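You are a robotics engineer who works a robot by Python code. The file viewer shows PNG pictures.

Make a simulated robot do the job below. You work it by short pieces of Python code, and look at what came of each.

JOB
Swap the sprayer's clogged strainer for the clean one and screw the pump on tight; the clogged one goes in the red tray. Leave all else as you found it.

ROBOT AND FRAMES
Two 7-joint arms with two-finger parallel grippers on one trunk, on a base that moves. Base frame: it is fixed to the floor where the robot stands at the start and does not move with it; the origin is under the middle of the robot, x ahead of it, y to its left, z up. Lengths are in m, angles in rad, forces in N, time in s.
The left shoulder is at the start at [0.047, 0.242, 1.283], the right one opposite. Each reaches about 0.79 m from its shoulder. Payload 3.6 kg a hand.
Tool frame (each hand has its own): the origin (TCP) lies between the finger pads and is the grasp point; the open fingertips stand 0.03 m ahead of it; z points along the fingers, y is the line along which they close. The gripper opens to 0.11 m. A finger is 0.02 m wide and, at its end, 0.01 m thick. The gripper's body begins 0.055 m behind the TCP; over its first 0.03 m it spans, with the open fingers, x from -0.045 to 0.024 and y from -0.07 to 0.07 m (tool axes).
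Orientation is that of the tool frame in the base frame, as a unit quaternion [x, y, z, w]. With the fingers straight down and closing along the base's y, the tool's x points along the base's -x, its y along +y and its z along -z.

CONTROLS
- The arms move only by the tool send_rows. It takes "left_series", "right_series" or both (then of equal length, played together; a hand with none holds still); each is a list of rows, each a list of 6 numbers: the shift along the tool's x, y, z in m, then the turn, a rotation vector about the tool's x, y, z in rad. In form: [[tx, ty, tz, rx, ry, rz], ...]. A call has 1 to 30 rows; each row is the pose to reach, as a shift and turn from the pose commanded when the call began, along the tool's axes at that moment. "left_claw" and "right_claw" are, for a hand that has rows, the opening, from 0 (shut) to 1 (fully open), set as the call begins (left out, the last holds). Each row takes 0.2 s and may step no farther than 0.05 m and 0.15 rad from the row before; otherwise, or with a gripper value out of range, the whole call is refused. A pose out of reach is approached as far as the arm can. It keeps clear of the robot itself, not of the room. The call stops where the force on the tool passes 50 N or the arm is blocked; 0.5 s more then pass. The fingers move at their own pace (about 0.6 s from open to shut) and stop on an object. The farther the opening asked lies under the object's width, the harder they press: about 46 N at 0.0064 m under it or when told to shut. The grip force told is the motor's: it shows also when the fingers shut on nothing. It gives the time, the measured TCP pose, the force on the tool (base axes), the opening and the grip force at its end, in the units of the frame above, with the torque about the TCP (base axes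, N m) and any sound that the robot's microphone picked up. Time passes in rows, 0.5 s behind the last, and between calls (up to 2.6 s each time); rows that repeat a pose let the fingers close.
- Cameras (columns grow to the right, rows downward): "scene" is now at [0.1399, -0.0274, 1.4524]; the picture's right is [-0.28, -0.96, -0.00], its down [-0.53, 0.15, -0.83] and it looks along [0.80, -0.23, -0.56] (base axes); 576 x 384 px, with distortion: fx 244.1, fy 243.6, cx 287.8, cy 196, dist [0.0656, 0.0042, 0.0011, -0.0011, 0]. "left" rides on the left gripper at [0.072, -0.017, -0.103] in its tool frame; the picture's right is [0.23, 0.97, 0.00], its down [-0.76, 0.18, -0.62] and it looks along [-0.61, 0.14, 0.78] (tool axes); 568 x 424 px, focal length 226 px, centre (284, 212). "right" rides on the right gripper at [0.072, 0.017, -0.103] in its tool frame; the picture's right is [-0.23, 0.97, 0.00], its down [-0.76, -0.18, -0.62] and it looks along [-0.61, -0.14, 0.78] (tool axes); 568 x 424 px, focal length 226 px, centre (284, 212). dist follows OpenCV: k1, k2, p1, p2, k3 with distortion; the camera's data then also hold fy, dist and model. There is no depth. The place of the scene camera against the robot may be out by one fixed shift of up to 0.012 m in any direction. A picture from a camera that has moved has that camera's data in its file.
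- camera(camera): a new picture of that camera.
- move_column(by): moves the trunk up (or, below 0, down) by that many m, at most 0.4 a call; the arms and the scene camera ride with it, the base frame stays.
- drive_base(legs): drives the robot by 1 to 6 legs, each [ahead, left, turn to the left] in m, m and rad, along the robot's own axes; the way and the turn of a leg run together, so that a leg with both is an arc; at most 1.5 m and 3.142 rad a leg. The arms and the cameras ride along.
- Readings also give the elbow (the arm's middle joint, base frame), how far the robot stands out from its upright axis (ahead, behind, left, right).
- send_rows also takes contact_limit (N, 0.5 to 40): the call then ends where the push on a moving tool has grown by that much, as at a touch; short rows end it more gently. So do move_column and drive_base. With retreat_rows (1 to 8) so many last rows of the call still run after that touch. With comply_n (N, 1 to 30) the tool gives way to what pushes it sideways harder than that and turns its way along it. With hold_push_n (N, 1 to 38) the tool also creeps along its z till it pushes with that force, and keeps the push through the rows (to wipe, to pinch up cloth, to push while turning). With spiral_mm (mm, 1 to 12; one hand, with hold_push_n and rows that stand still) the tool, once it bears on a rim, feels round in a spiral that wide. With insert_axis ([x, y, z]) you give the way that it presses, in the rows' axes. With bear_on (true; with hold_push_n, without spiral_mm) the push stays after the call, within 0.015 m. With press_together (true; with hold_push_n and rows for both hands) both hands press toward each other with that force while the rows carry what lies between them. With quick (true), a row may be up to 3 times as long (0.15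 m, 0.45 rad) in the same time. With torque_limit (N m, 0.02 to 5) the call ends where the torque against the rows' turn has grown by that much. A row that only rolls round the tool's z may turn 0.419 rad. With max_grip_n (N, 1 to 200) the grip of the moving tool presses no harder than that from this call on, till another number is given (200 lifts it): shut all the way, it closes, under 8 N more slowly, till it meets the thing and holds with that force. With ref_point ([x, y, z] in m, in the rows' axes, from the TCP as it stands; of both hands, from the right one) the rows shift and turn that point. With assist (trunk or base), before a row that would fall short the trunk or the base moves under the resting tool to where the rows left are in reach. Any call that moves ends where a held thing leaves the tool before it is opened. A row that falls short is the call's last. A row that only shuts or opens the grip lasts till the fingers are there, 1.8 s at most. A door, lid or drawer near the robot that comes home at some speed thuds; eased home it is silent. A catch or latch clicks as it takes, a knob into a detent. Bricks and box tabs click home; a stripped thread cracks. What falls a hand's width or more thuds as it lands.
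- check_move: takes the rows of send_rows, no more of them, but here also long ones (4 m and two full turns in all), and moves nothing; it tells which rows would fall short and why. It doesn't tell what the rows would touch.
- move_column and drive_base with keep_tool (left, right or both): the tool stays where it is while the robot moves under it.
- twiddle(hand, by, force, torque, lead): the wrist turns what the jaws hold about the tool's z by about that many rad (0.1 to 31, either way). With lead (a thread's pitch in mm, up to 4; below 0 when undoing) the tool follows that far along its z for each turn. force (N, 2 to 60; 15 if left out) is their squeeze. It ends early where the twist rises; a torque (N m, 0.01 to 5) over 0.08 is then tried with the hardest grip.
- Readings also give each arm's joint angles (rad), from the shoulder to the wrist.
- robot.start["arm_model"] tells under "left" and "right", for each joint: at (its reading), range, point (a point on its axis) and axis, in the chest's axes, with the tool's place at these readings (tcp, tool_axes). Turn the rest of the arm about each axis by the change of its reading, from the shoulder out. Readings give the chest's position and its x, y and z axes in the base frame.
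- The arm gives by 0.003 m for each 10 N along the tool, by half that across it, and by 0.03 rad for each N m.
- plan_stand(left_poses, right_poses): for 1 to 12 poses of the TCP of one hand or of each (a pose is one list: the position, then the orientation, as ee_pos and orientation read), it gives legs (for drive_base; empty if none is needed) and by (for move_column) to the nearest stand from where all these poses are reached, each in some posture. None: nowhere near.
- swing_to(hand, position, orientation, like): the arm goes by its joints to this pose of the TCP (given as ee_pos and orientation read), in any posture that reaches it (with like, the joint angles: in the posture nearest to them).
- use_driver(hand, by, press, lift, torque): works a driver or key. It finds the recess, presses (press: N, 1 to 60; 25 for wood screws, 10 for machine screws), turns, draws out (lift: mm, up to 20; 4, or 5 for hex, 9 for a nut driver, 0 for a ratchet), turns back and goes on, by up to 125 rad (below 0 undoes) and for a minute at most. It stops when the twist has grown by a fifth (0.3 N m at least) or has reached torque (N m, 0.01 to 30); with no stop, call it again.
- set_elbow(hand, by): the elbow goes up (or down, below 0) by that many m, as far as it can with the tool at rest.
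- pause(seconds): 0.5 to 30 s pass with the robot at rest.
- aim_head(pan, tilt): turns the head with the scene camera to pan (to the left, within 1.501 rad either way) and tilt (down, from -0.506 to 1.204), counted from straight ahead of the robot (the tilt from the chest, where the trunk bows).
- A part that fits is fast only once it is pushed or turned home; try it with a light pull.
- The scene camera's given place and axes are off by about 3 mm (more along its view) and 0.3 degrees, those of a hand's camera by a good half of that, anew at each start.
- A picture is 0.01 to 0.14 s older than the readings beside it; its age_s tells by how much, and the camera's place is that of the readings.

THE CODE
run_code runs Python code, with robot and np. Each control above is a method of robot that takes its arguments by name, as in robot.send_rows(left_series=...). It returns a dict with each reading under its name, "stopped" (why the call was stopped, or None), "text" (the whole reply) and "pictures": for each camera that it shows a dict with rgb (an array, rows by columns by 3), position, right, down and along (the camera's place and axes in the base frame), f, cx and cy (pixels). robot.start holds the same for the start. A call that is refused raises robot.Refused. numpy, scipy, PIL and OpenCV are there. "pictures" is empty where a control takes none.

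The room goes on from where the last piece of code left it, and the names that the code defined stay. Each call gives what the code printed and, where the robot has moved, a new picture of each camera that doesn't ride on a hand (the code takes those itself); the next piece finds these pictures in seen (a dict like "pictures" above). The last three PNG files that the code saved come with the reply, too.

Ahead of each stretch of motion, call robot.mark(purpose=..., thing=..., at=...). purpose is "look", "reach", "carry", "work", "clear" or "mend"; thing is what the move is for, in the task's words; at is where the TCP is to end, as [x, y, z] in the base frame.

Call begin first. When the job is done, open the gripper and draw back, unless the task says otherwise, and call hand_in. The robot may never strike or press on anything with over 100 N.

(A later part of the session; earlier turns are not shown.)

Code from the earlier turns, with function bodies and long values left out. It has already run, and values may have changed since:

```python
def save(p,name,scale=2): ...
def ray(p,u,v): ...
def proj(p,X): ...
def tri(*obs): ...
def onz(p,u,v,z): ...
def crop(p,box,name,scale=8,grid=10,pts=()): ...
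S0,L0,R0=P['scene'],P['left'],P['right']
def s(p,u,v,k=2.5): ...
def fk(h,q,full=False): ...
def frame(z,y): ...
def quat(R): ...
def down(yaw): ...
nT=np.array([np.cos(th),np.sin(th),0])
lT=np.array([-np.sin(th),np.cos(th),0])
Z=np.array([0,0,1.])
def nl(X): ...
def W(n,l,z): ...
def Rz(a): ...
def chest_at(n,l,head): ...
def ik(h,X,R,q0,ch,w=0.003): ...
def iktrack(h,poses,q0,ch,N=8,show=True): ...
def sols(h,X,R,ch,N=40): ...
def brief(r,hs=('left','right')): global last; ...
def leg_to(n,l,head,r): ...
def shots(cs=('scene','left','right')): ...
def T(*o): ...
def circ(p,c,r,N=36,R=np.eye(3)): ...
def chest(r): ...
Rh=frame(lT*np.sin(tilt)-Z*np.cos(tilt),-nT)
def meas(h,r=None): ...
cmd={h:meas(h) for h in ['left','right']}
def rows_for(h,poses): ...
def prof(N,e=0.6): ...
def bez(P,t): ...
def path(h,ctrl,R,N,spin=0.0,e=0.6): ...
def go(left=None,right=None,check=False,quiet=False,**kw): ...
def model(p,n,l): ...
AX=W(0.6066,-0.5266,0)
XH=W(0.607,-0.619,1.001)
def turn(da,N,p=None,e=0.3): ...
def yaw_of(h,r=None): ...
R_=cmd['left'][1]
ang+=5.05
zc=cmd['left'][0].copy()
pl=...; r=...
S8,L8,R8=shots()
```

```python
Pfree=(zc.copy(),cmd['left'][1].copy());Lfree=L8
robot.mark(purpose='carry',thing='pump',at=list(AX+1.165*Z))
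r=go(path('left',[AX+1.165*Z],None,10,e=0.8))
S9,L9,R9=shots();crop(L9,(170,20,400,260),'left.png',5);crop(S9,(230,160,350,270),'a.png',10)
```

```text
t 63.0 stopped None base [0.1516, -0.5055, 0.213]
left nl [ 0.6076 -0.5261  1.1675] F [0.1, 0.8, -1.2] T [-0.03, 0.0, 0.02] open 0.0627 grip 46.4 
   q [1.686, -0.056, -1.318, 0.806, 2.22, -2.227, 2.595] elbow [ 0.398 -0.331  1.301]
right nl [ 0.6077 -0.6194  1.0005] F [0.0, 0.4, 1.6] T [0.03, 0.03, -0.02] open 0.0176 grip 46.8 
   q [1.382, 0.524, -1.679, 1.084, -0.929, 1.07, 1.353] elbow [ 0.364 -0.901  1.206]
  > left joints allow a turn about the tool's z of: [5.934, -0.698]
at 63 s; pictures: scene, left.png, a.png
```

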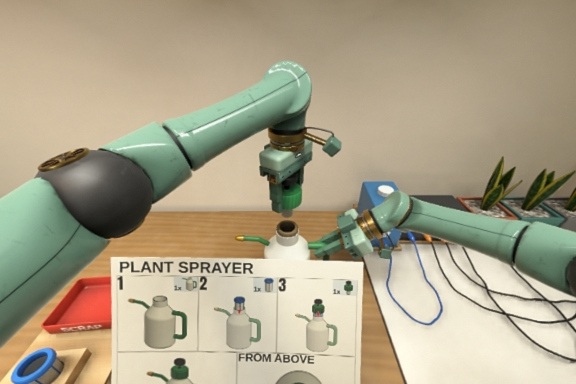

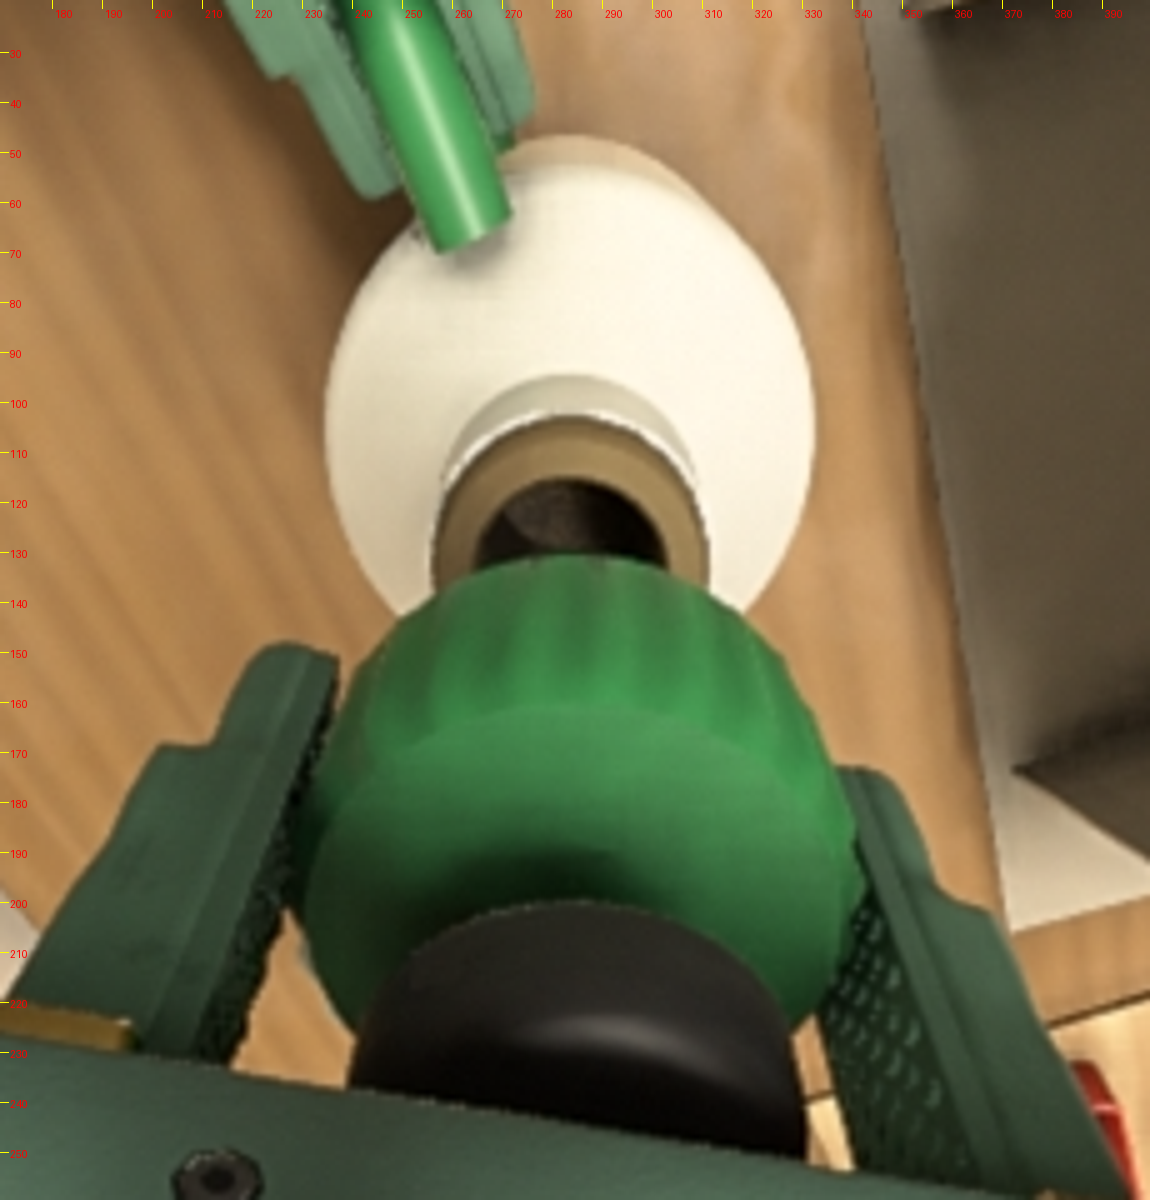

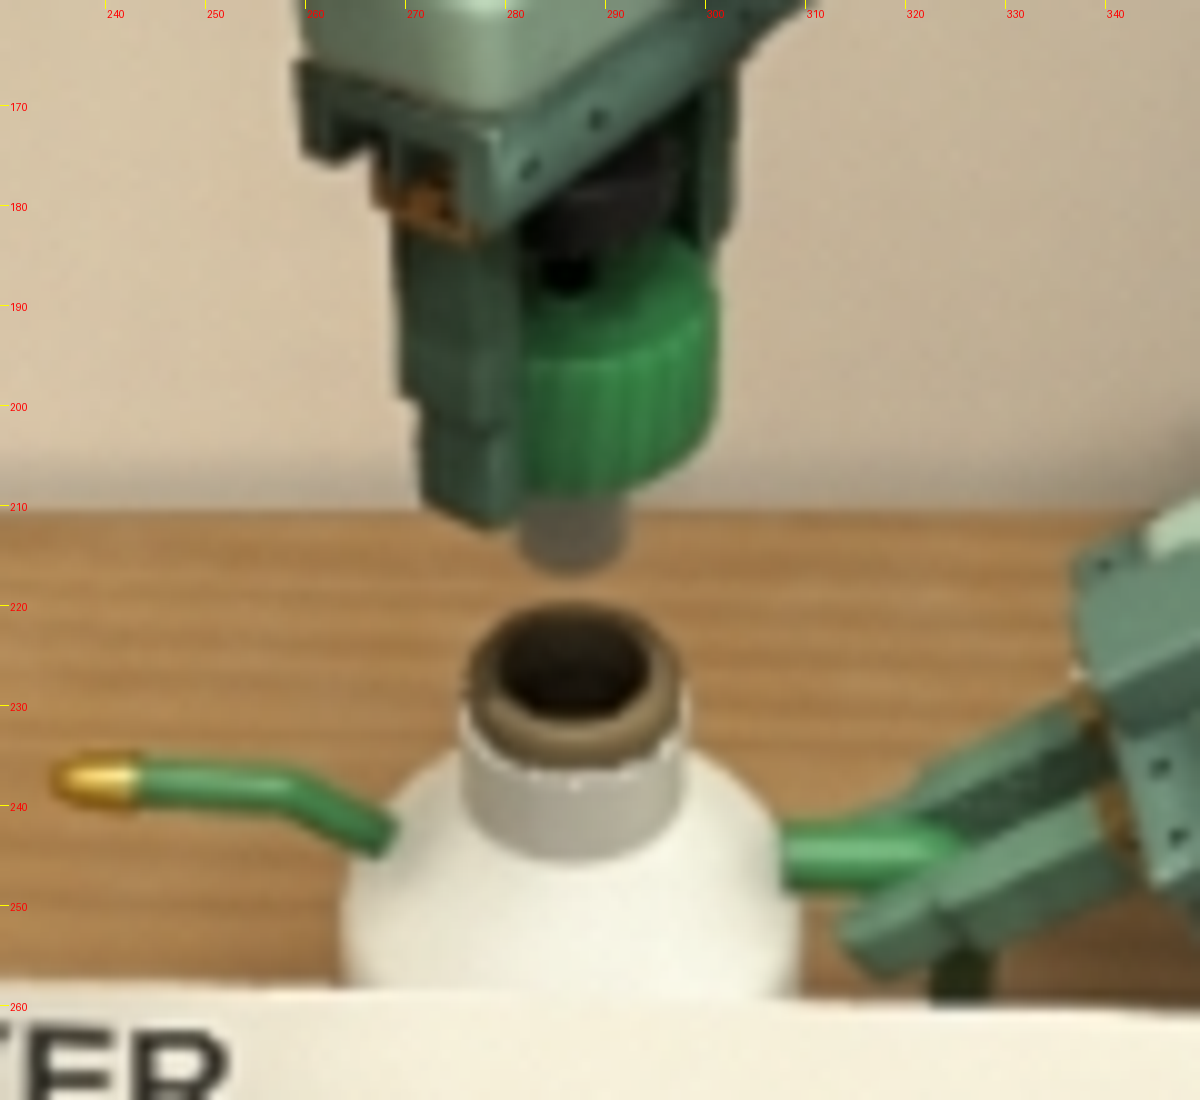

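```python
robot.mark(purpose='clear',thing='sprayer handle',at=list(XH-0.055*Rh[:,2]+0.015*Z))
pl=path('left',[W(0.606,-0.49,1.22),W(0.55,-0.22,1.22)],None,12)
pr=[cmd['right']]*2+path('right',[XH-0.04*Rh[:,2],XH-0.055*Rh[:,2]+0.015*Z],None,10)
r=go(pl,pr,right_claw=0.66)
S10,L10,R10=shots()
pts=[]
for z in [1.026,1.052,1.062]: pts+=circ(R10,W(0.607,-0.5266,z),0.026)
crop(R10,(250,160,350,240),'right.png',12,10,pts);save(L10,'left.png',2.5)
print(nl(R10['position']))
```

```text
t 65.9 stopped None base [0.1515, -0.5055, 0.213]
left nl [ 0.5497 -0.2179  1.2217] F [0.5, 0.4, -0.8] T [-0.01, 0.02, -0.04] open 0.0627 grip 46.3 
   q [1.838, 0.846, -1.454, 1.482, 2.541, -2.332, 2.468] elbow [ 0.313 -0.074  1.332]
right nl [ 0.6062 -0.6636  1.0487] F [1.2, -0.2, 0.2] T [-0.01, 0.04, -0.02] open 0.0725 grip 0.1 
   q [1.463, 0.644, -1.679, 1.161, -0.942, 1.159, 1.347] elbow [ 0.35  -0.935  1.234]
  > left joints allow a turn about the tool's z of: [5.76, -1.047]
  > right joints allow a turn about the tool's z of: [2.094, -4.363]
[ 0.5899 -0.7894  1.0481]
at 66 s; pictures: scene, right.png, left.png
```

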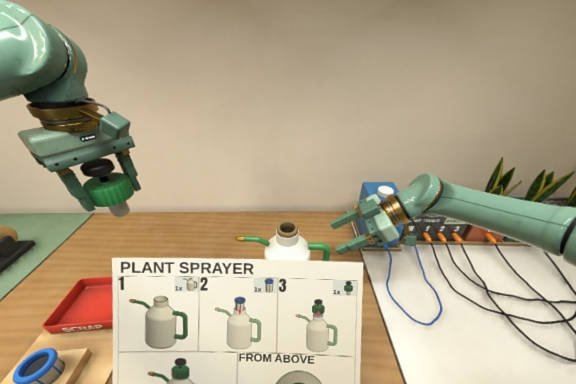

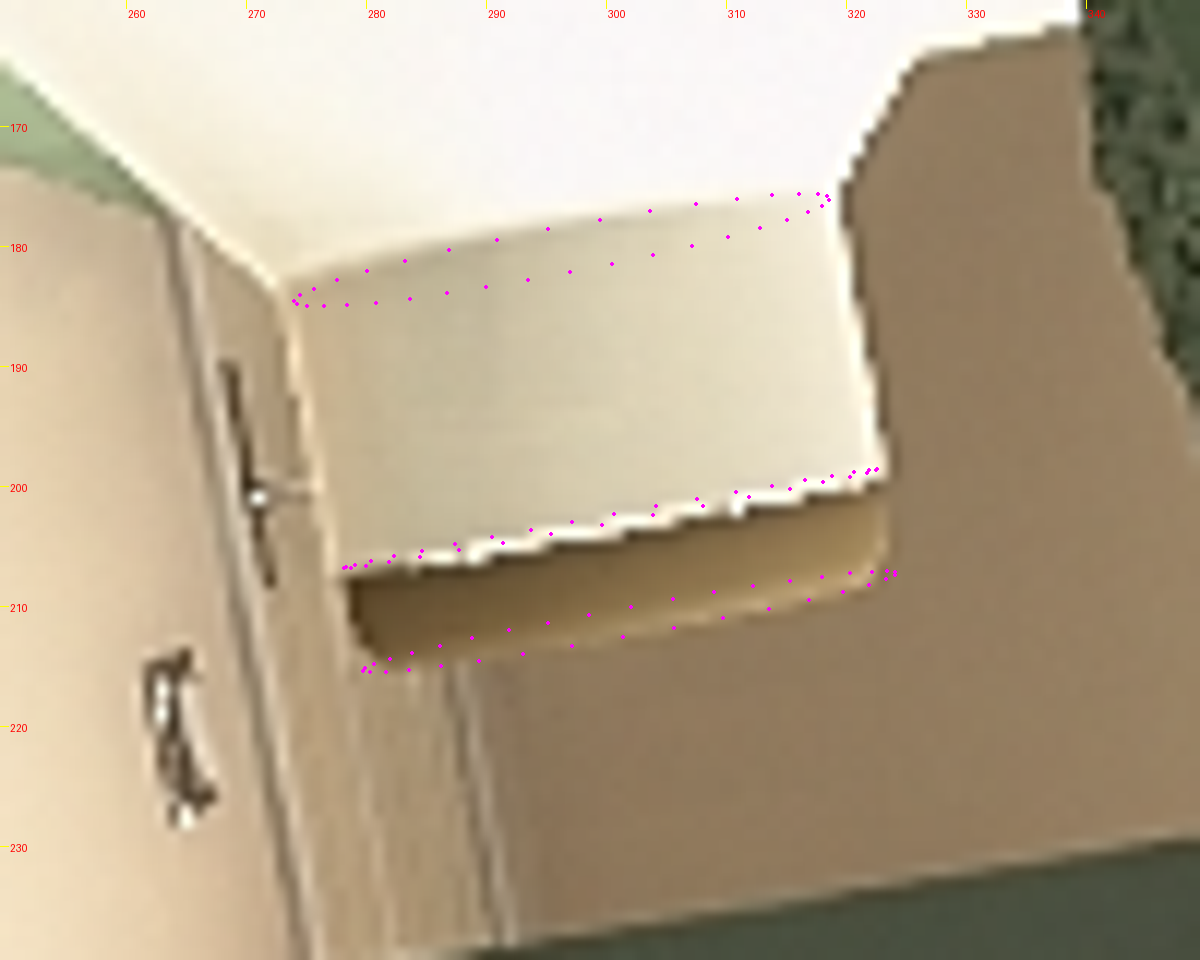

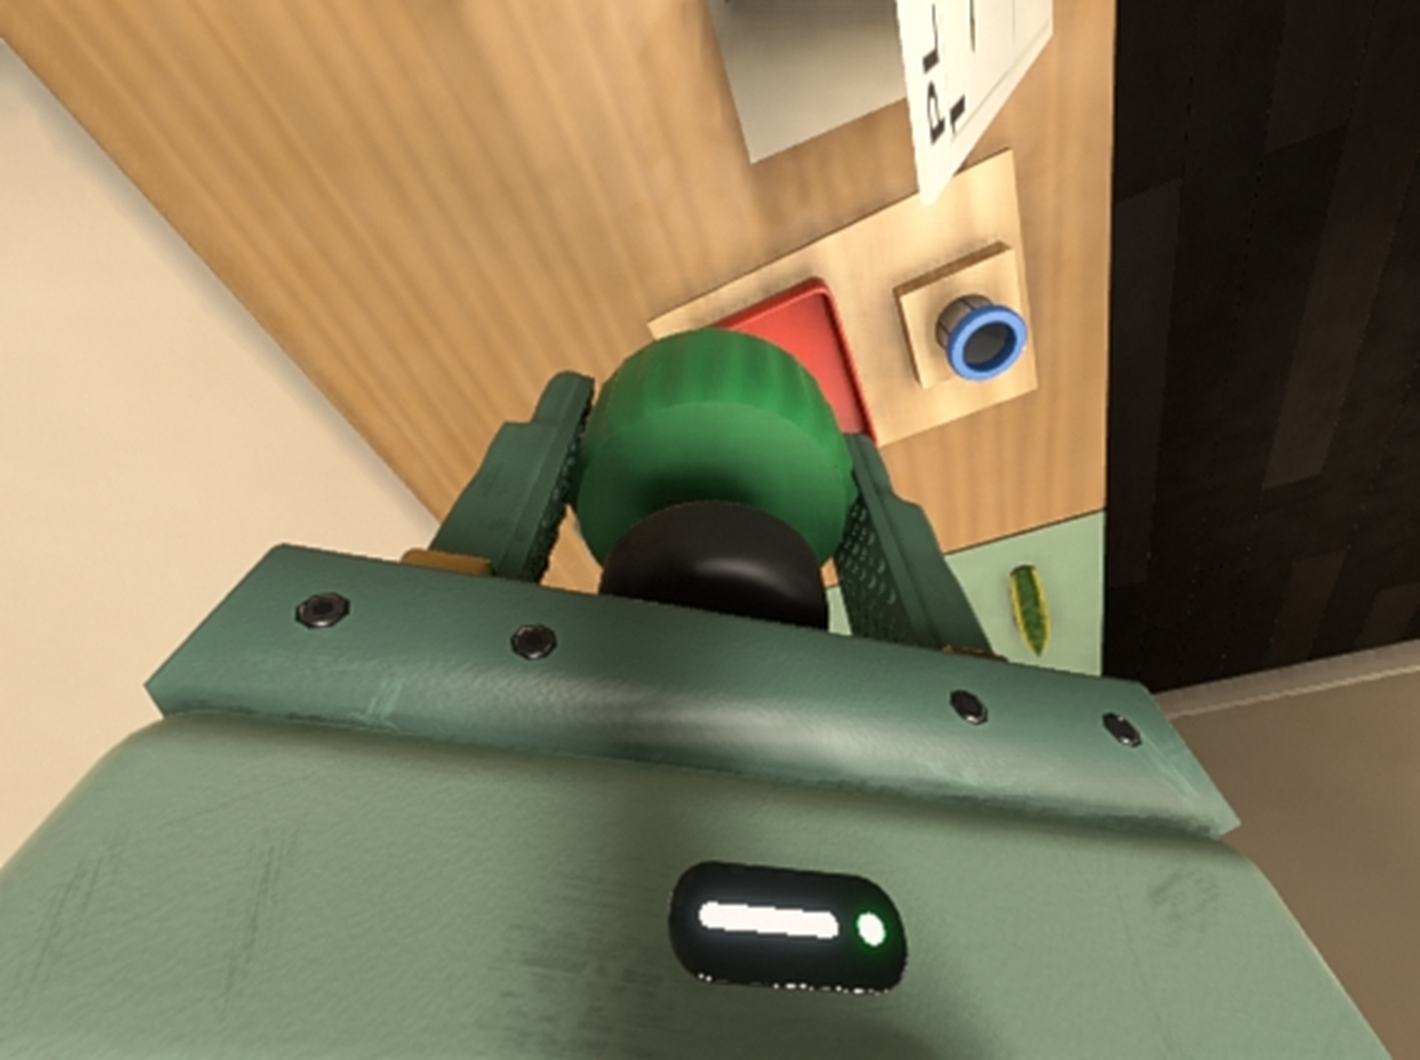

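```python
RD=frame(-Z,-nT)
NK=W(0.607,-0.5266,0)
robot.mark(purpose='reach',thing='clogged strainer',at=list(NK+1.0845*Z))
pr=path('right',[W(0.607,-0.64,1.14),W(0.607,-0.527,1.15),NK+1.0845*Z],RD,13)
go(None,pr,check=True)
r=go(None,pr)
S11,L11,R11=shots()
def tips(p,h,r=None):
    r=r or last;X,R=meas(h,r);o=r[h+'_opening']/2
    return [proj(p,X+R@np.array([x,y,z])) for x in (-0.01,0,0.01) for y in (-o,o) for z in (0.03,0.02)]
pts=tips(R11,'right')
for z,r_ in [(1.026,0.027),(1.053,0.027),(1.0625,0.0175)]: pts+=circ(R11,NK+z*Z,r_)
crop(R11,(200,100,370,230),'right.png',8,10,pts)
pts=tips(L11,'right')
for z,r_ in [(1.053,0.027)]: pts+=circ(L11,NK+z*Z,r_)
crop(S11,(230,160,350,270),'a.png',10,10,tips(S11,'right'))
print(meas('right')[1].round(4))
```

```text
every row is in reach
t 69.0 stopped None base [0.1516, -0.5055, 0.213]
left nl [ 0.5494 -0.2185  1.2206] F [-0.5, 0.2, -0.3] T [0.02, 0.0, -0.01] open 0.0627 grip 46.2 
   q [1.838, 0.845, -1.454, 1.48, 2.541, -2.334, 2.47] elbow [ 0.312 -0.074  1.33 ]
right nl [ 0.6069 -0.5262  1.083 ] F [-0.3, 0.7, 0.0] T [-0.02, 0.0, 0.0] open 0.0725 grip 0.1 
   q [1.873, -0.119, -2.176, 0.833, -1.408, 1.536, 1.918] elbow [ 0.392 -0.712  1.338]
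  > right joints allow a turn about the tool's z of: [1.047, -4.887]
[[ 0.211  -0.9775  0.0016]
 [-0.9775 -0.211  -0.0013]
 [ 0.0016 -0.0013 -1.    ]]
at 69 s; pictures: scene, right.png, a.png
```

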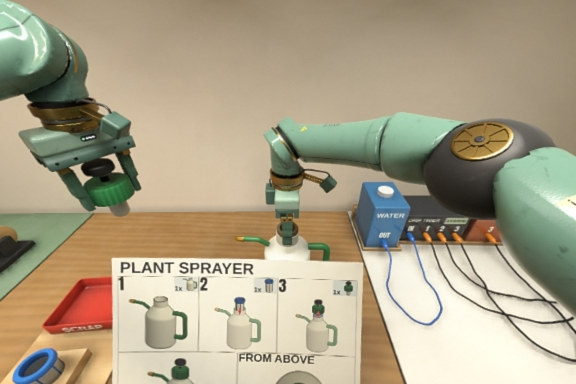

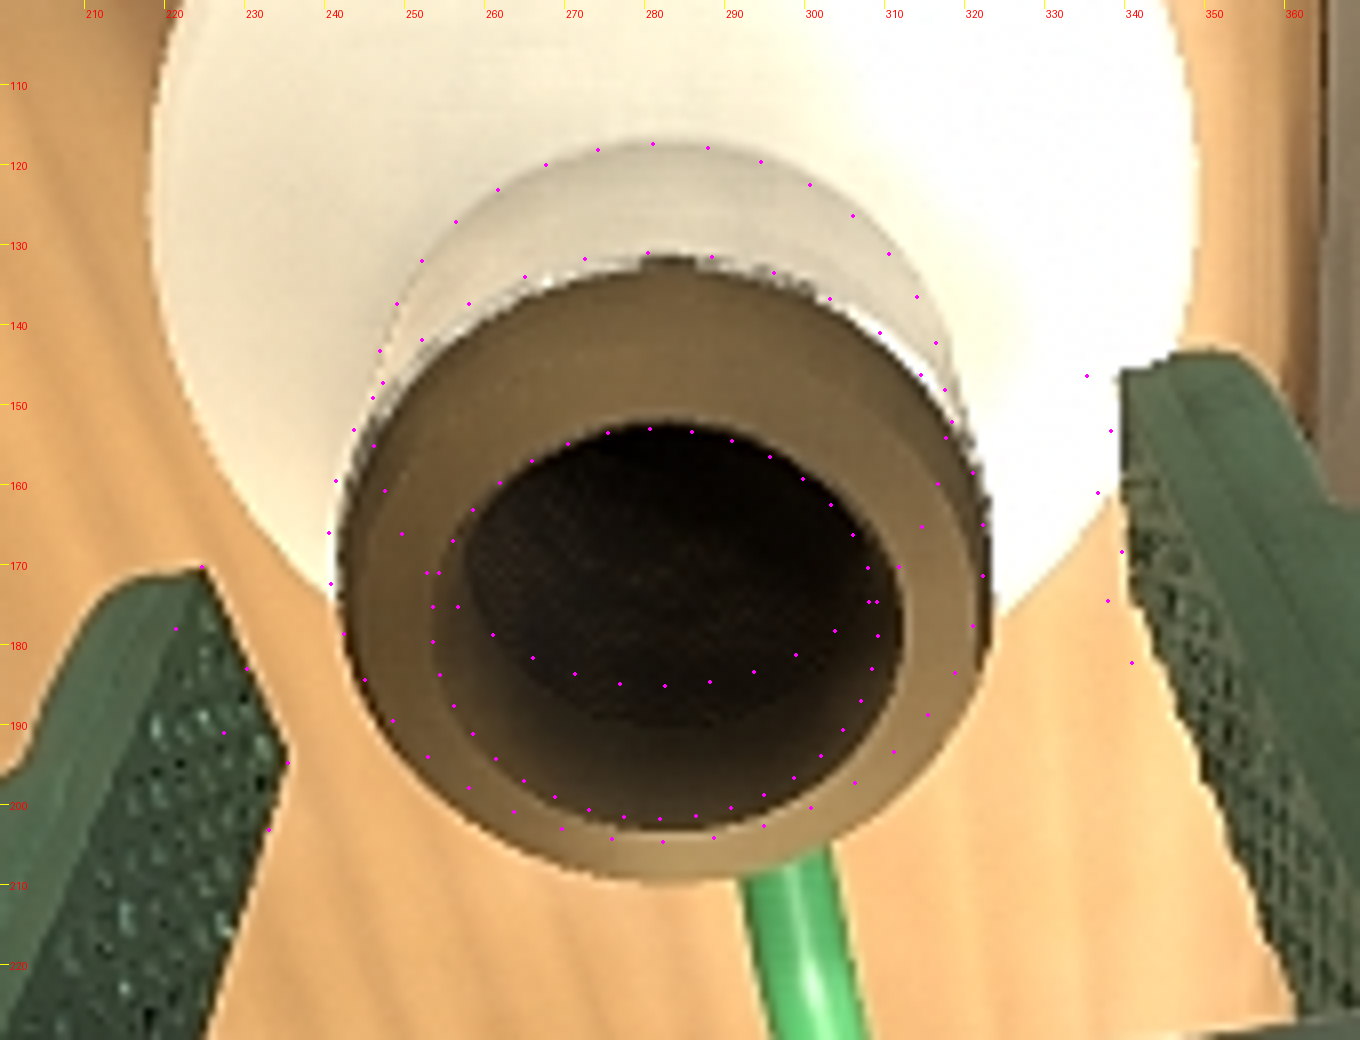

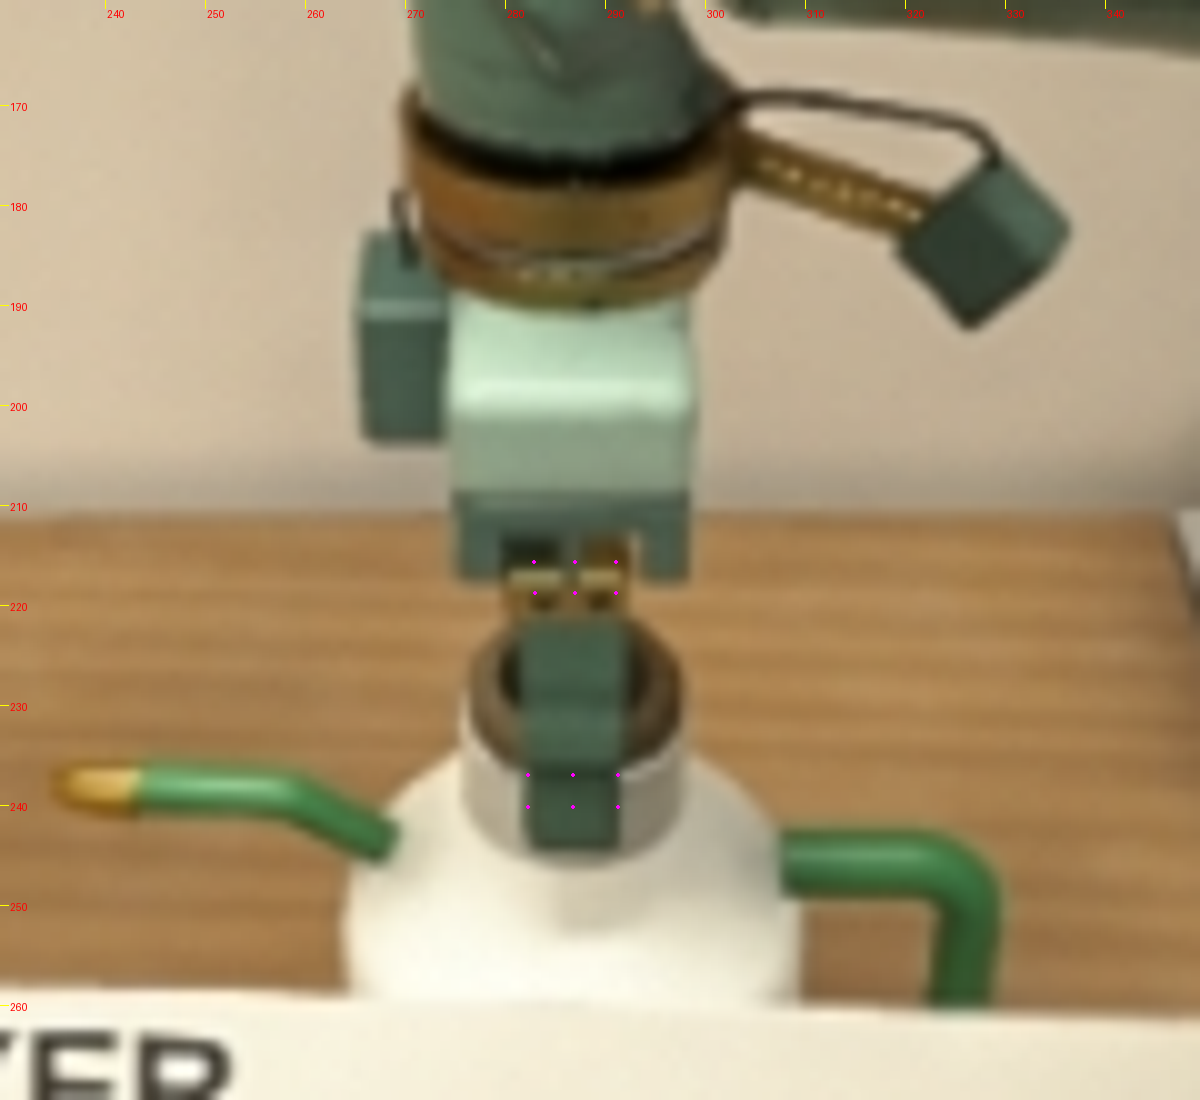

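```python
pr=path('right',[NK+1.086*Z],None,1)
r=go(None,pr*3,right_claw=0,max_grip_n=15)
R12=shots(['right'])[0]
crop(R12,(200,100,370,230),'right.png',8,10,tips(R12,'right'))
```

```text
t 70.3 stopped None base [0.1516, -0.5055, 0.213]
left nl [ 0.5493 -0.2182  1.2205] F [-0.3, 0.2, -0.9] T [-0.03, 0.01, 0.01] open 0.0627 grip 45.8 
   q [1.838, 0.845, -1.454, 1.48, 2.541, -2.334, 2.47] elbow [ 0.312 -0.074  1.33 ]
right nl [ 0.6066 -0.5268  1.0846] F [0.0, -0.5, -0.2] T [0.04, 0.03, 0.0] open 0.0544 grip 0.0 
   q [1.874, -0.12, -2.178, 0.831, -1.407, 1.541, 1.913] elbow [ 0.392 -0.706  1.338]
  > left_mean force: [-0.11, -0.27, -0.75]
  > right_mean force: [-0.01, 0.04, 0.14]
  > right joints allow a turn about the tool's z of: [1.047, -4.887]
at 70 s; pictures: scene, right.png
```

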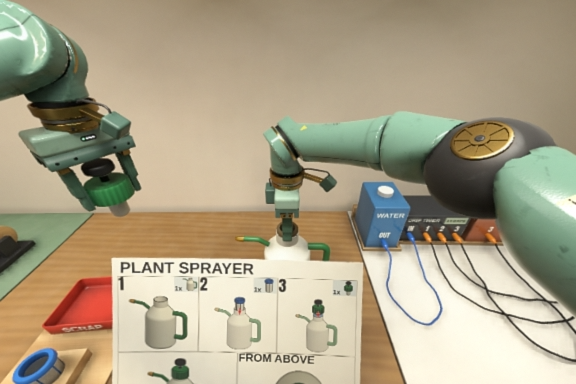

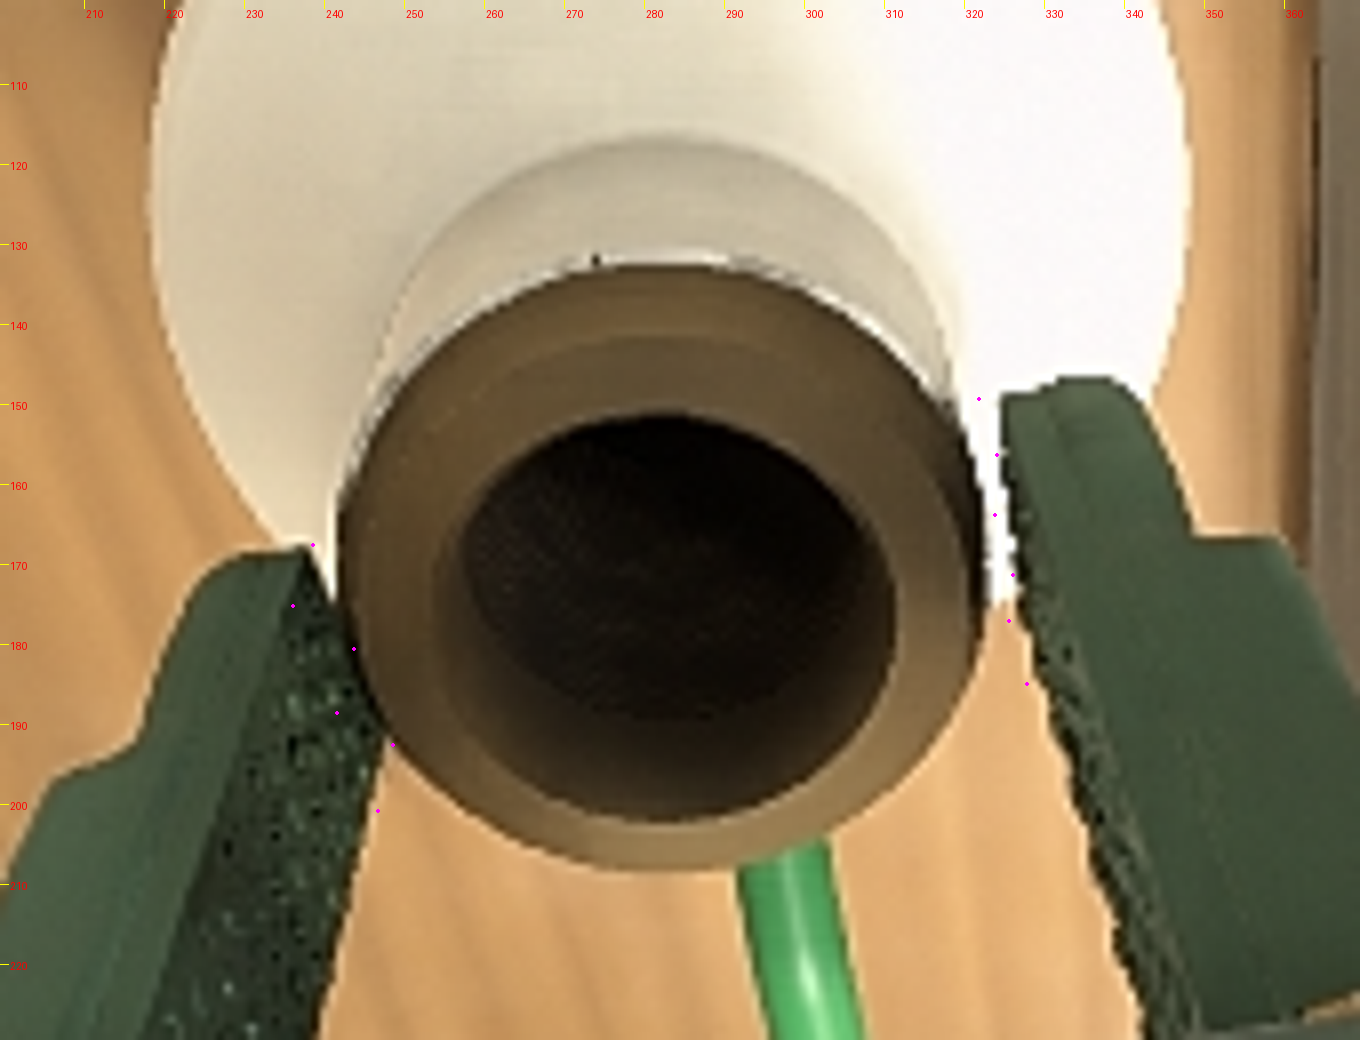

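```python
r=robot.pause(seconds=0.5);brief(r,['right'])
Rg=shots(['right'])[0];Pg=meas('right')
if r['right_grip_force']>8 and r['right_opening']<0.0535:
    robot.mark(purpose='carry',thing='clogged strainer',at=list(NK+1.17*Z))
    r=go(None,path('right',[NK+1.10*Z],None,3),contact_limit=3)
    if r['stopped'] is None and abs(r['right_contact_force'][2])<2:
        r=go(None,path('right',[NK+1.24*Z],None,11,e=0.7))
S13,L13,R13=shots()
crop(R13,(200,40,370,230),'right.png',6,10);save(L13,'left.png',2);crop(S13,(230,130,350,270),'a.png',8,10)
```

```text
t 71.0 stopped None base [0.1516, -0.5055, 0.213]
right nl [ 0.6061 -0.5256  1.0861] F [1.3, -0.2, 0.7] T [0.02, 0.02, 0.01] open 0.0501 grip 13.2 
   q [1.874, -0.124, -2.178, 0.824, -1.407, 1.546, 1.909] elbow [ 0.39  -0.709  1.339]
  > left_mean force: [0.29, 0.26, -0.68]
  > right_mean force: [0.14, -0.03, 0.65]
t 72.3 stopped None base [0.1516, -0.5055, 0.213]
left nl [ 0.5493 -0.2184  1.2205] F [-0.5, -0.4, -1.0] T [0.01, 0.02, 0.0] open 0.0627 grip 45.4 
   q [1.838, 0.845, -1.454, 1.48, 2.541, -2.334, 2.47] elbow [ 0.312 -0.074  1.33 ]
right nl [ 0.6071 -0.5258  1.0991] F [-0.2, -0.2, 0.2] T [0.01, -0.03, 0.0] open 0.0501 grip 13.3 
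   q [1.899, -0.122, -2.173, 0.826, -1.403, 1.573, 1.894] elbow [ 0.392 -0.708  1.346]
  > right joints allow a turn about the tool's z of: [1.047, -4.887]
t 75.2 stopped None base [0.1516, -0.5055, 0.213]
left nl [ 0.5493 -0.2183  1.2206] F [0.2, 1.0, -1.1] T [-0.02, -0.04, 0.01] open 0.0627 grip 45.9 
   q [1.843, 0.845, -1.456, 1.48, 2.546, -2.335, 2.473] elbow [ 0.312 -0.073  1.333]
right nl [ 0.6078 -0.5267  1.2399] F [-0.4, -0.5, -0.4] T [0.02, 0.01, 0.0] open 0.0501 grip 13.3 
   q [2.086, -0.188, -2.129, 0.592, -1.461, 1.976, 1.595] elbow [ 0.371 -0.687  1.398]
  > right joints allow a turn about the tool's z of: [1.396, -4.538]
at 75 s; pictures: scene, right.png, left.png, a.png
```

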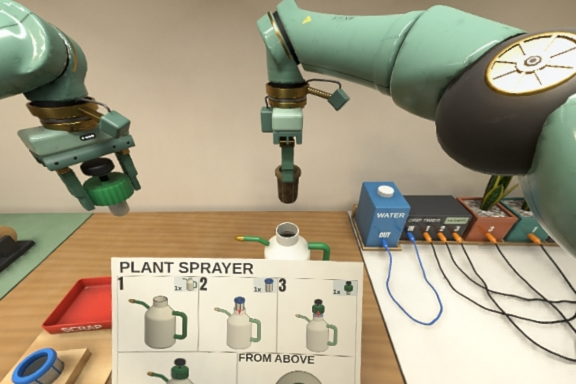

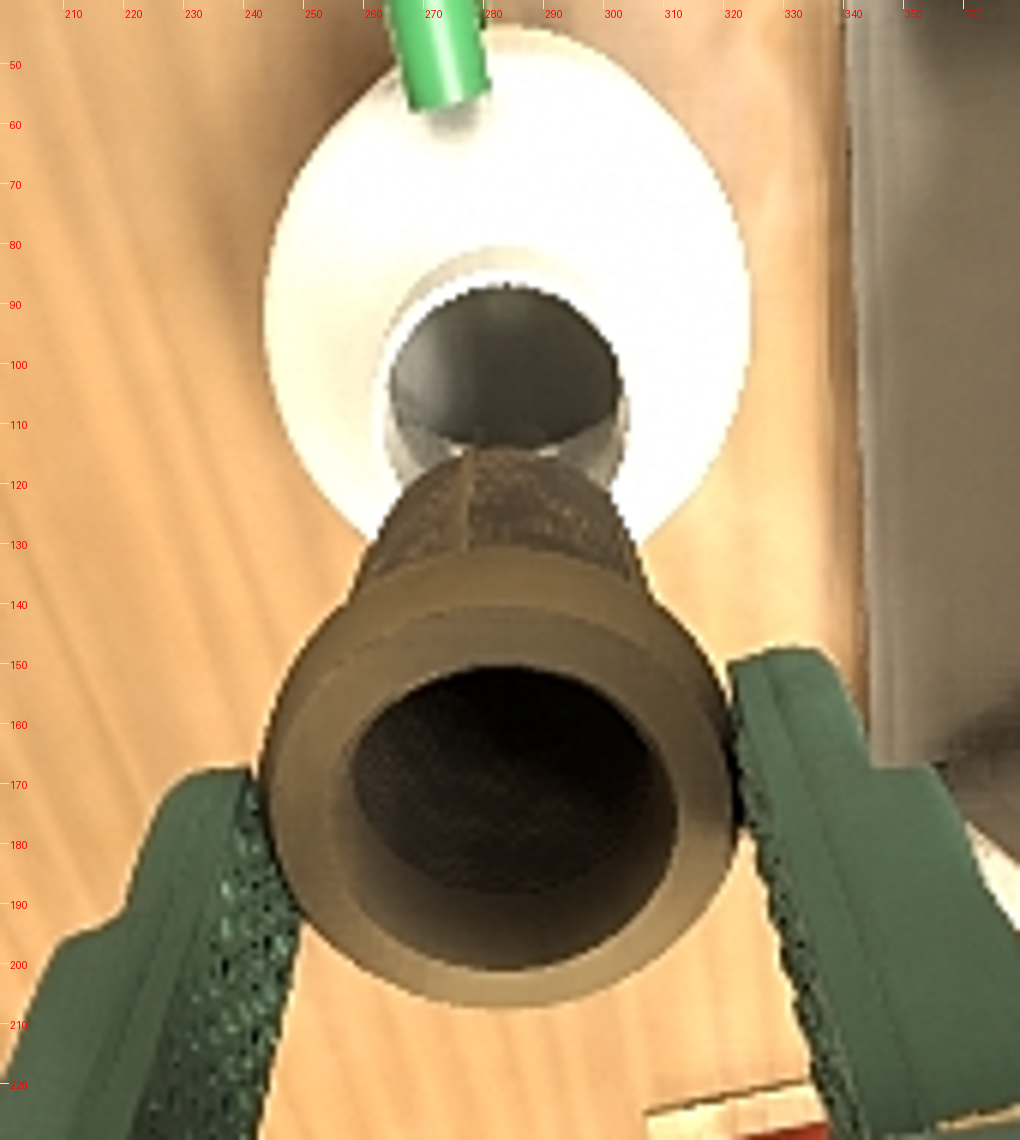

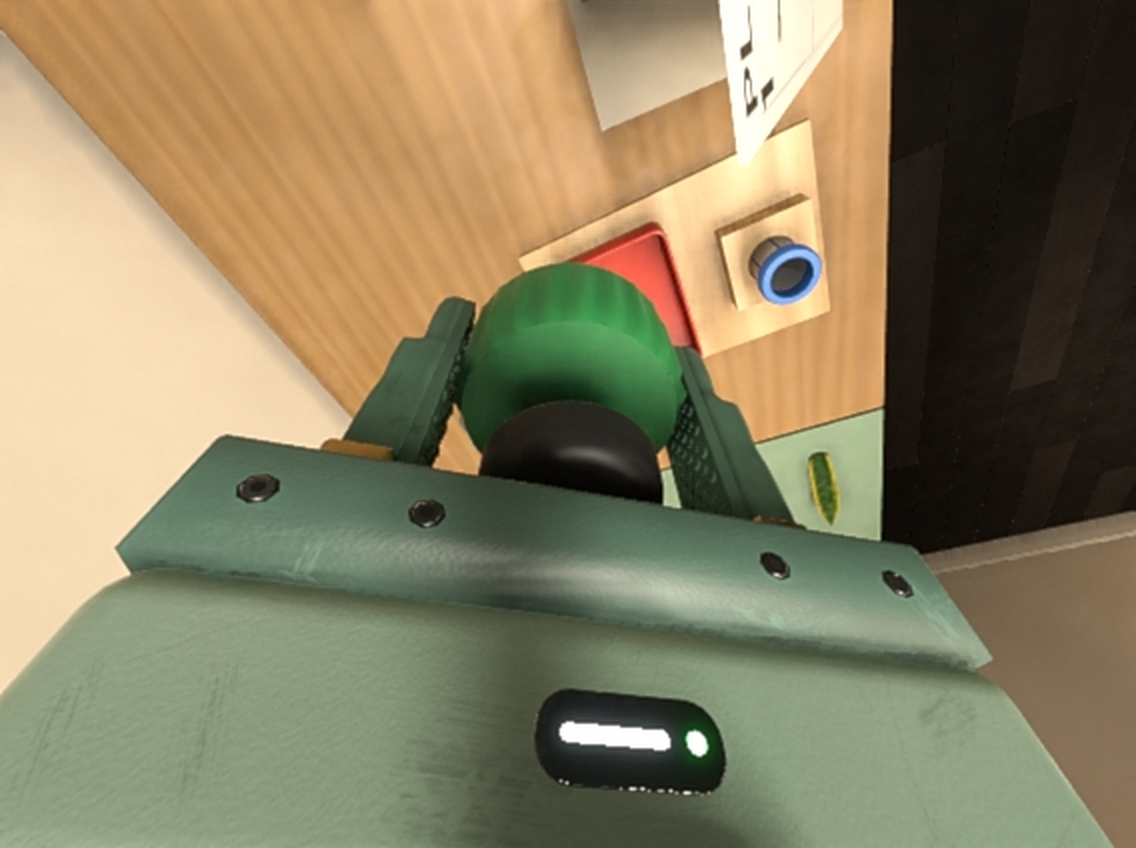

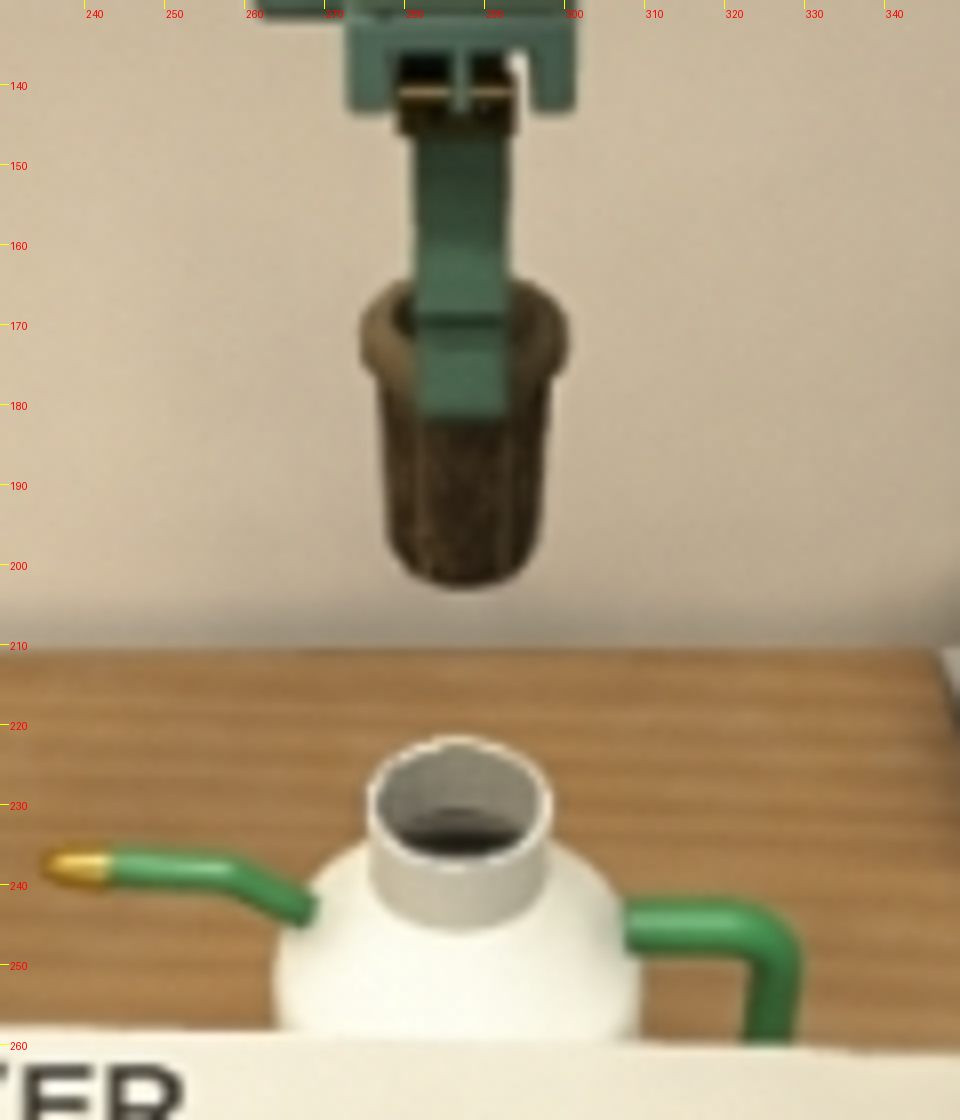

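```python
print('tray corner',T(s(L0,685,330),s(L10,822,281),s(R0,1150,385)))
cs=[nl(onz(*s(L0,u,v),0.887)) for u,v in [(683,330),(858,330),(849,455),(689,456)]];print(cs,np.mean(cs,0))
print('clean',T(s(L0,780,227),s(L10,988,342),s(R0,1306,268)))
TR=np.mean(cs,0)
ch0=chest(last);ch=(ch0[0]+0.45*lT,ch0[1])
q=last['right_joint angles']
A=W(0.47,-0.233,1.123);Bc=W(0.455,-0.652,1.123)
def clear(q,ch,h='right'):
    pts=[ch[0]+ch[1]@x for x in fk(h,q,True)[2]]
    S=np.array([a+(b-a)*t for a,b in zip(pts[1:-1],pts[2:]) for t in np.linspace(0,1,15)])
    C=np.array([A+(Bc-A)*t for t in np.linspace(0,1,40)]+[A+(W(0.318,-0.227,0.86)-A)*t for t in np.linspace(0,1,30)])
    return np.linalg.norm(S[:,None]-C[None],axis=2).min().round(3)
q=iktrack('right',[(W(TR[0],TR[1],0.955),RD)],q,ch);print(clear(q,ch))
q=iktrack('right',[(W(0.394,-0.078,0.955),RD)],q,ch);print(clear(q,ch))
```

```text
tray corner (array([ 0.4888, -0.1473,  0.8793]), [0.0002, 0.0001, 0.0002])
[array([ 0.4862, -0.1489,  0.887 ]), array([0.484 , 0.0016, 0.887 ]), array([0.608 , 0.0148, 0.887 ]), array([ 0.6116, -0.1447,  0.887 ])] [ 0.54745 -0.0693   0.887  ]
clean (array([ 0.3964, -0.0783,  0.9338]), [0.0009, 0.0026, 0.0025])
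right [ 0.5475 -0.0693  0.955 ] [ 1.67 -0.04 -2.15  1.11 -1.62  1.26  2.29] err 0.0 0.0001 elbow [ 0.4  -0.28  1.27] wrist [ 0.55 -0.07  1.14]
0.106
right [ 0.394 -0.078  0.955] [ 1.78  0.06 -2.17  1.83 -1.89  1.13  2.99] err 0.0 0.0 elbow [ 0.4  -0.32  1.31] wrist [ 0.39 -0.08  1.14]
0.123
at 75 s; pictures: none, as the robot has not moved
```

```python
def drive(n,l,head):
    b0=last['robot x, y, heading'];lg=leg_to(n,l,head,last);print(lg)
    m0={h:meas(h) for h in cmd}
    r=robot.drive_base(legs=[lg]);brief(r)
    b1=r['robot x, y, heading'];Rr=Rz(b1[2]-b0[2])
    for h in cmd:
        cmd[h]=(np.array([b1[0],b1[1],0])+Rr@(cmd[h][0]-np.array([b0[0],b0[1],0])),Rr@cmd[h][1])
        print(h,'cmd-meas',(cmd[h][0]-meas(h)[0]).round(4))
    return r
home=list(last['robot x, y, heading']);homenl=nl([home[0],home[1],0]);print(homenl)
robot.mark(purpose='carry',thing='clogged strainer',at=list(W(0.55,-0.07,0.957)))
r=drive(0.032,-0.075,home[2])
S14,L14,R14=shots();save(R14,'right.png',2.5)
```

```text
[ 0.0404 -0.5262  0.    ]
[-0.009189207829779908, 0.4511771812374619, 0.0]
t 78.4 stopped None base [0.048, -0.0693, 0.224]
left nl [0.5357 0.2365 1.221 ] F [-0.2, -0.3, -0.7] T [0.03, 0.0, -0.02] open 0.0627 grip 46.2 
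   q [1.841, 0.845, -1.456, 1.48, 2.546, -2.335, 2.471] elbow [0.299 0.383 1.331]
right nl [ 0.5955 -0.0703  1.2399] F [-1.0, -0.2, -0.3] T [0.01, -0.05, -0.02] open 0.0501 grip 13.7 
   q [2.086, -0.19, -2.131, 0.588, -1.463, 1.977, 1.593] elbow [ 0.358 -0.233  1.399]
left cmd-meas [ 0.0031 -0.002  -0.001 ]
right cmd-meas [ 0.0035 -0.0011  0.0001]
at 78 s; pictures: scene, right.png
```

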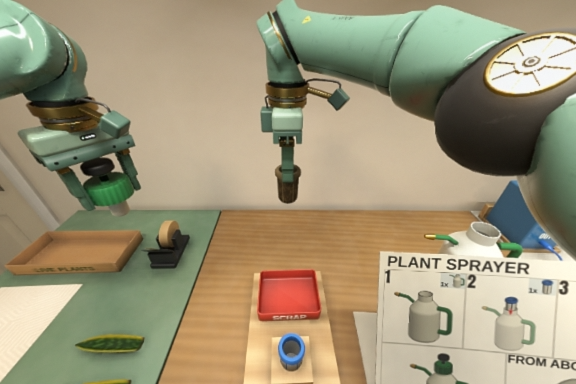

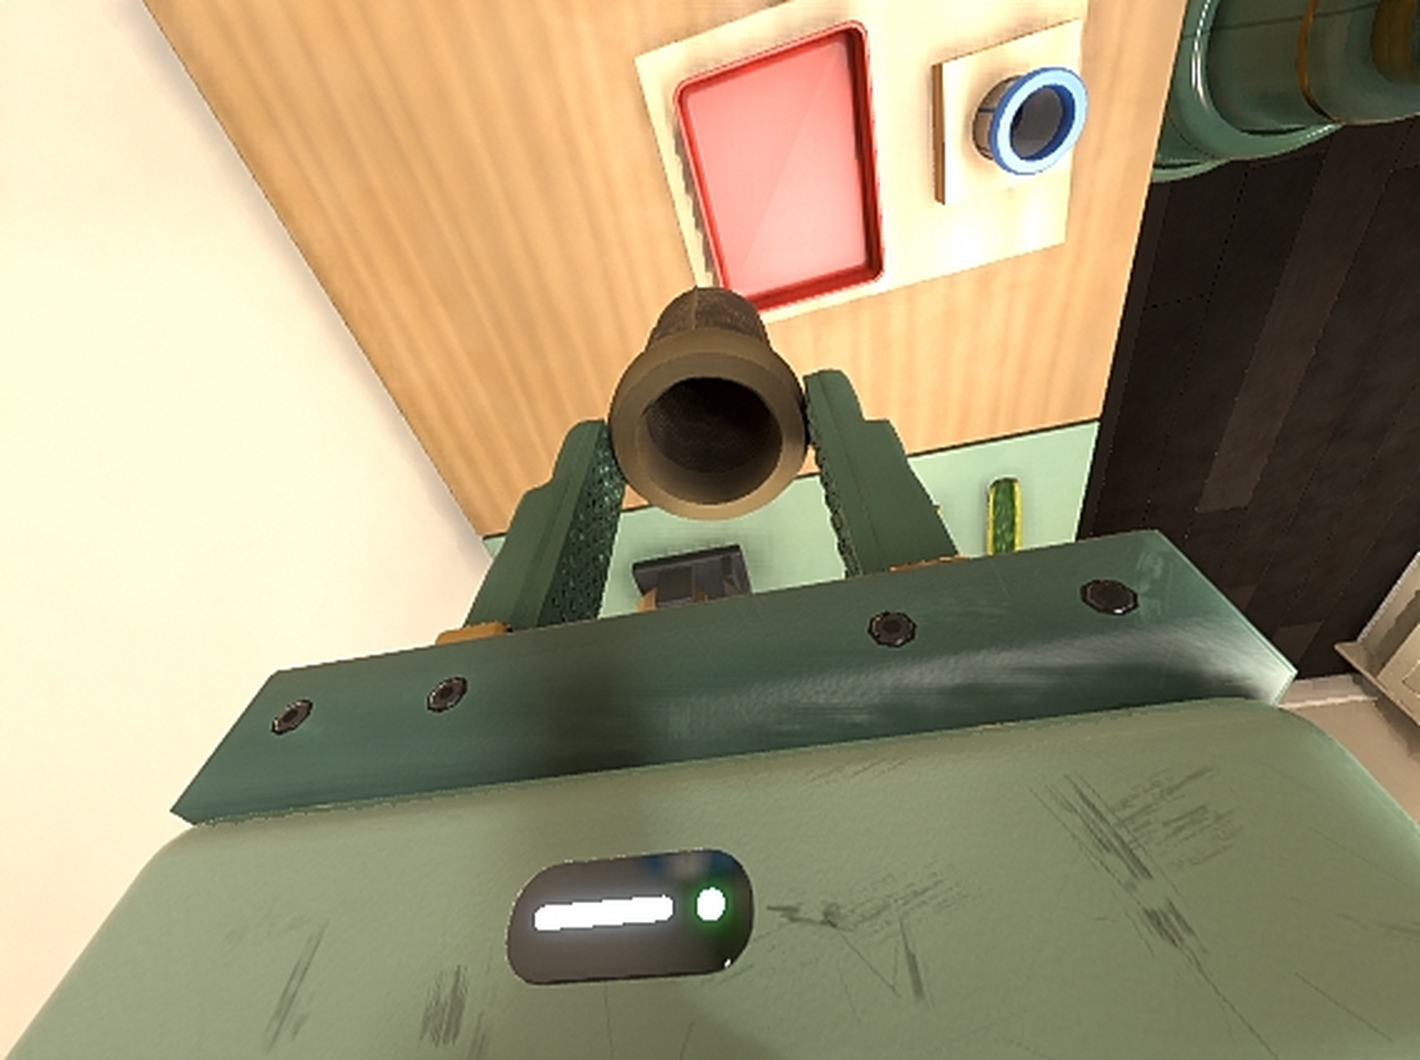

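```python
cs=[nl(onz(*s(R14,u,v),0.882)) for u,v in [(674,88),(866,20),(884,280)]];print(cs)
cmd['right']=(meas('right')[0],cmd['right'][1])
RD2=Rz(0.3)@RD
robot.mark(purpose='carry',thing='clogged strainer',at=list(W(0.55,-0.071,0.953)))
r=go(None,path('right',[W(0.55,-0.071,1.15),W(0.55,-0.071,0.968)],RD2,13,e=0.8))
print('cmd-meas',nl(cmd['right'][0]-meas('right')[0]))
if r['stopped'] is None:
    r=go(None,path('right',[W(0.55,-0.071,0.944)],None,10,e=0),contact_limit=1.5)
S15,L15,R15=shots();save(R15,'right.png',2);crop(S15,(230,220,350,384),'a.png',7,10)
```

```text
[array([ 0.6017, -0.1461,  0.882 ]), array([ 0.4796, -0.1516,  0.882 ]), array([0.4748, 0.0022, 0.882 ])]
t 81.3 stopped None base [0.048, -0.0697, 0.224]
left nl [0.5356 0.2366 1.2202] F [-0.1, -0.4, -0.8] T [-0.02, -0.02, 0.03] open 0.0627 grip 46.3 
   q [1.841, 0.845, -1.456, 1.48, 2.546, -2.335, 2.473] elbow [0.3   0.378 1.331]
right nl [ 0.5488 -0.0728  0.9675] F [-0.3, -0.3, -1.3] T [-0.01, 0.01, 0.01] open 0.0501 grip 13.0 
   q [1.684, -0.031, -2.135, 1.082, -1.604, 1.299, 1.948] elbow [ 0.391 -0.281  1.278]
  > right joints allow a turn about the tool's z of: [1.047, -4.887]
cmd-meas [0.0012 0.0018 0.0005]
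t 82.4 stopped stopped in row 3 (right hand): the force on the tool changed by as much as was asked; the commanded pose now lies on the row's line, as far along as the tool got base [0.048, -0.0697, 0.224]
left nl [0.5355 0.2367 1.2202] F [-0.3, 0.2, -1.9] T [-0.01, 0.0, 0.0] open 0.0627 grip 45.8 
   q [1.841, 0.845, -1.456, 1.48, 2.546, -2.335, 2.473] elbow [0.3   0.378 1.331]
right nl [ 0.55   -0.0722  0.9668] F [-0.8, 0.5, 0.3] T [-0.01, -0.01, 0.0] open 0.0501 grip 13.2 
   q [1.679, -0.035, -2.136, 1.073, -1.604, 1.297, 1.944] elbow [ 0.389 -0.279  1.28 ]
  > right joints allow a turn about the tool's z of: [1.047, -4.887]
  > stopped in row 3 (right hand): the force on the tool changed by as much as was asked; the commanded pose now lies on the row's line, as far along as the tool got
at 82 s; pictures: scene, right.png, a.png
```

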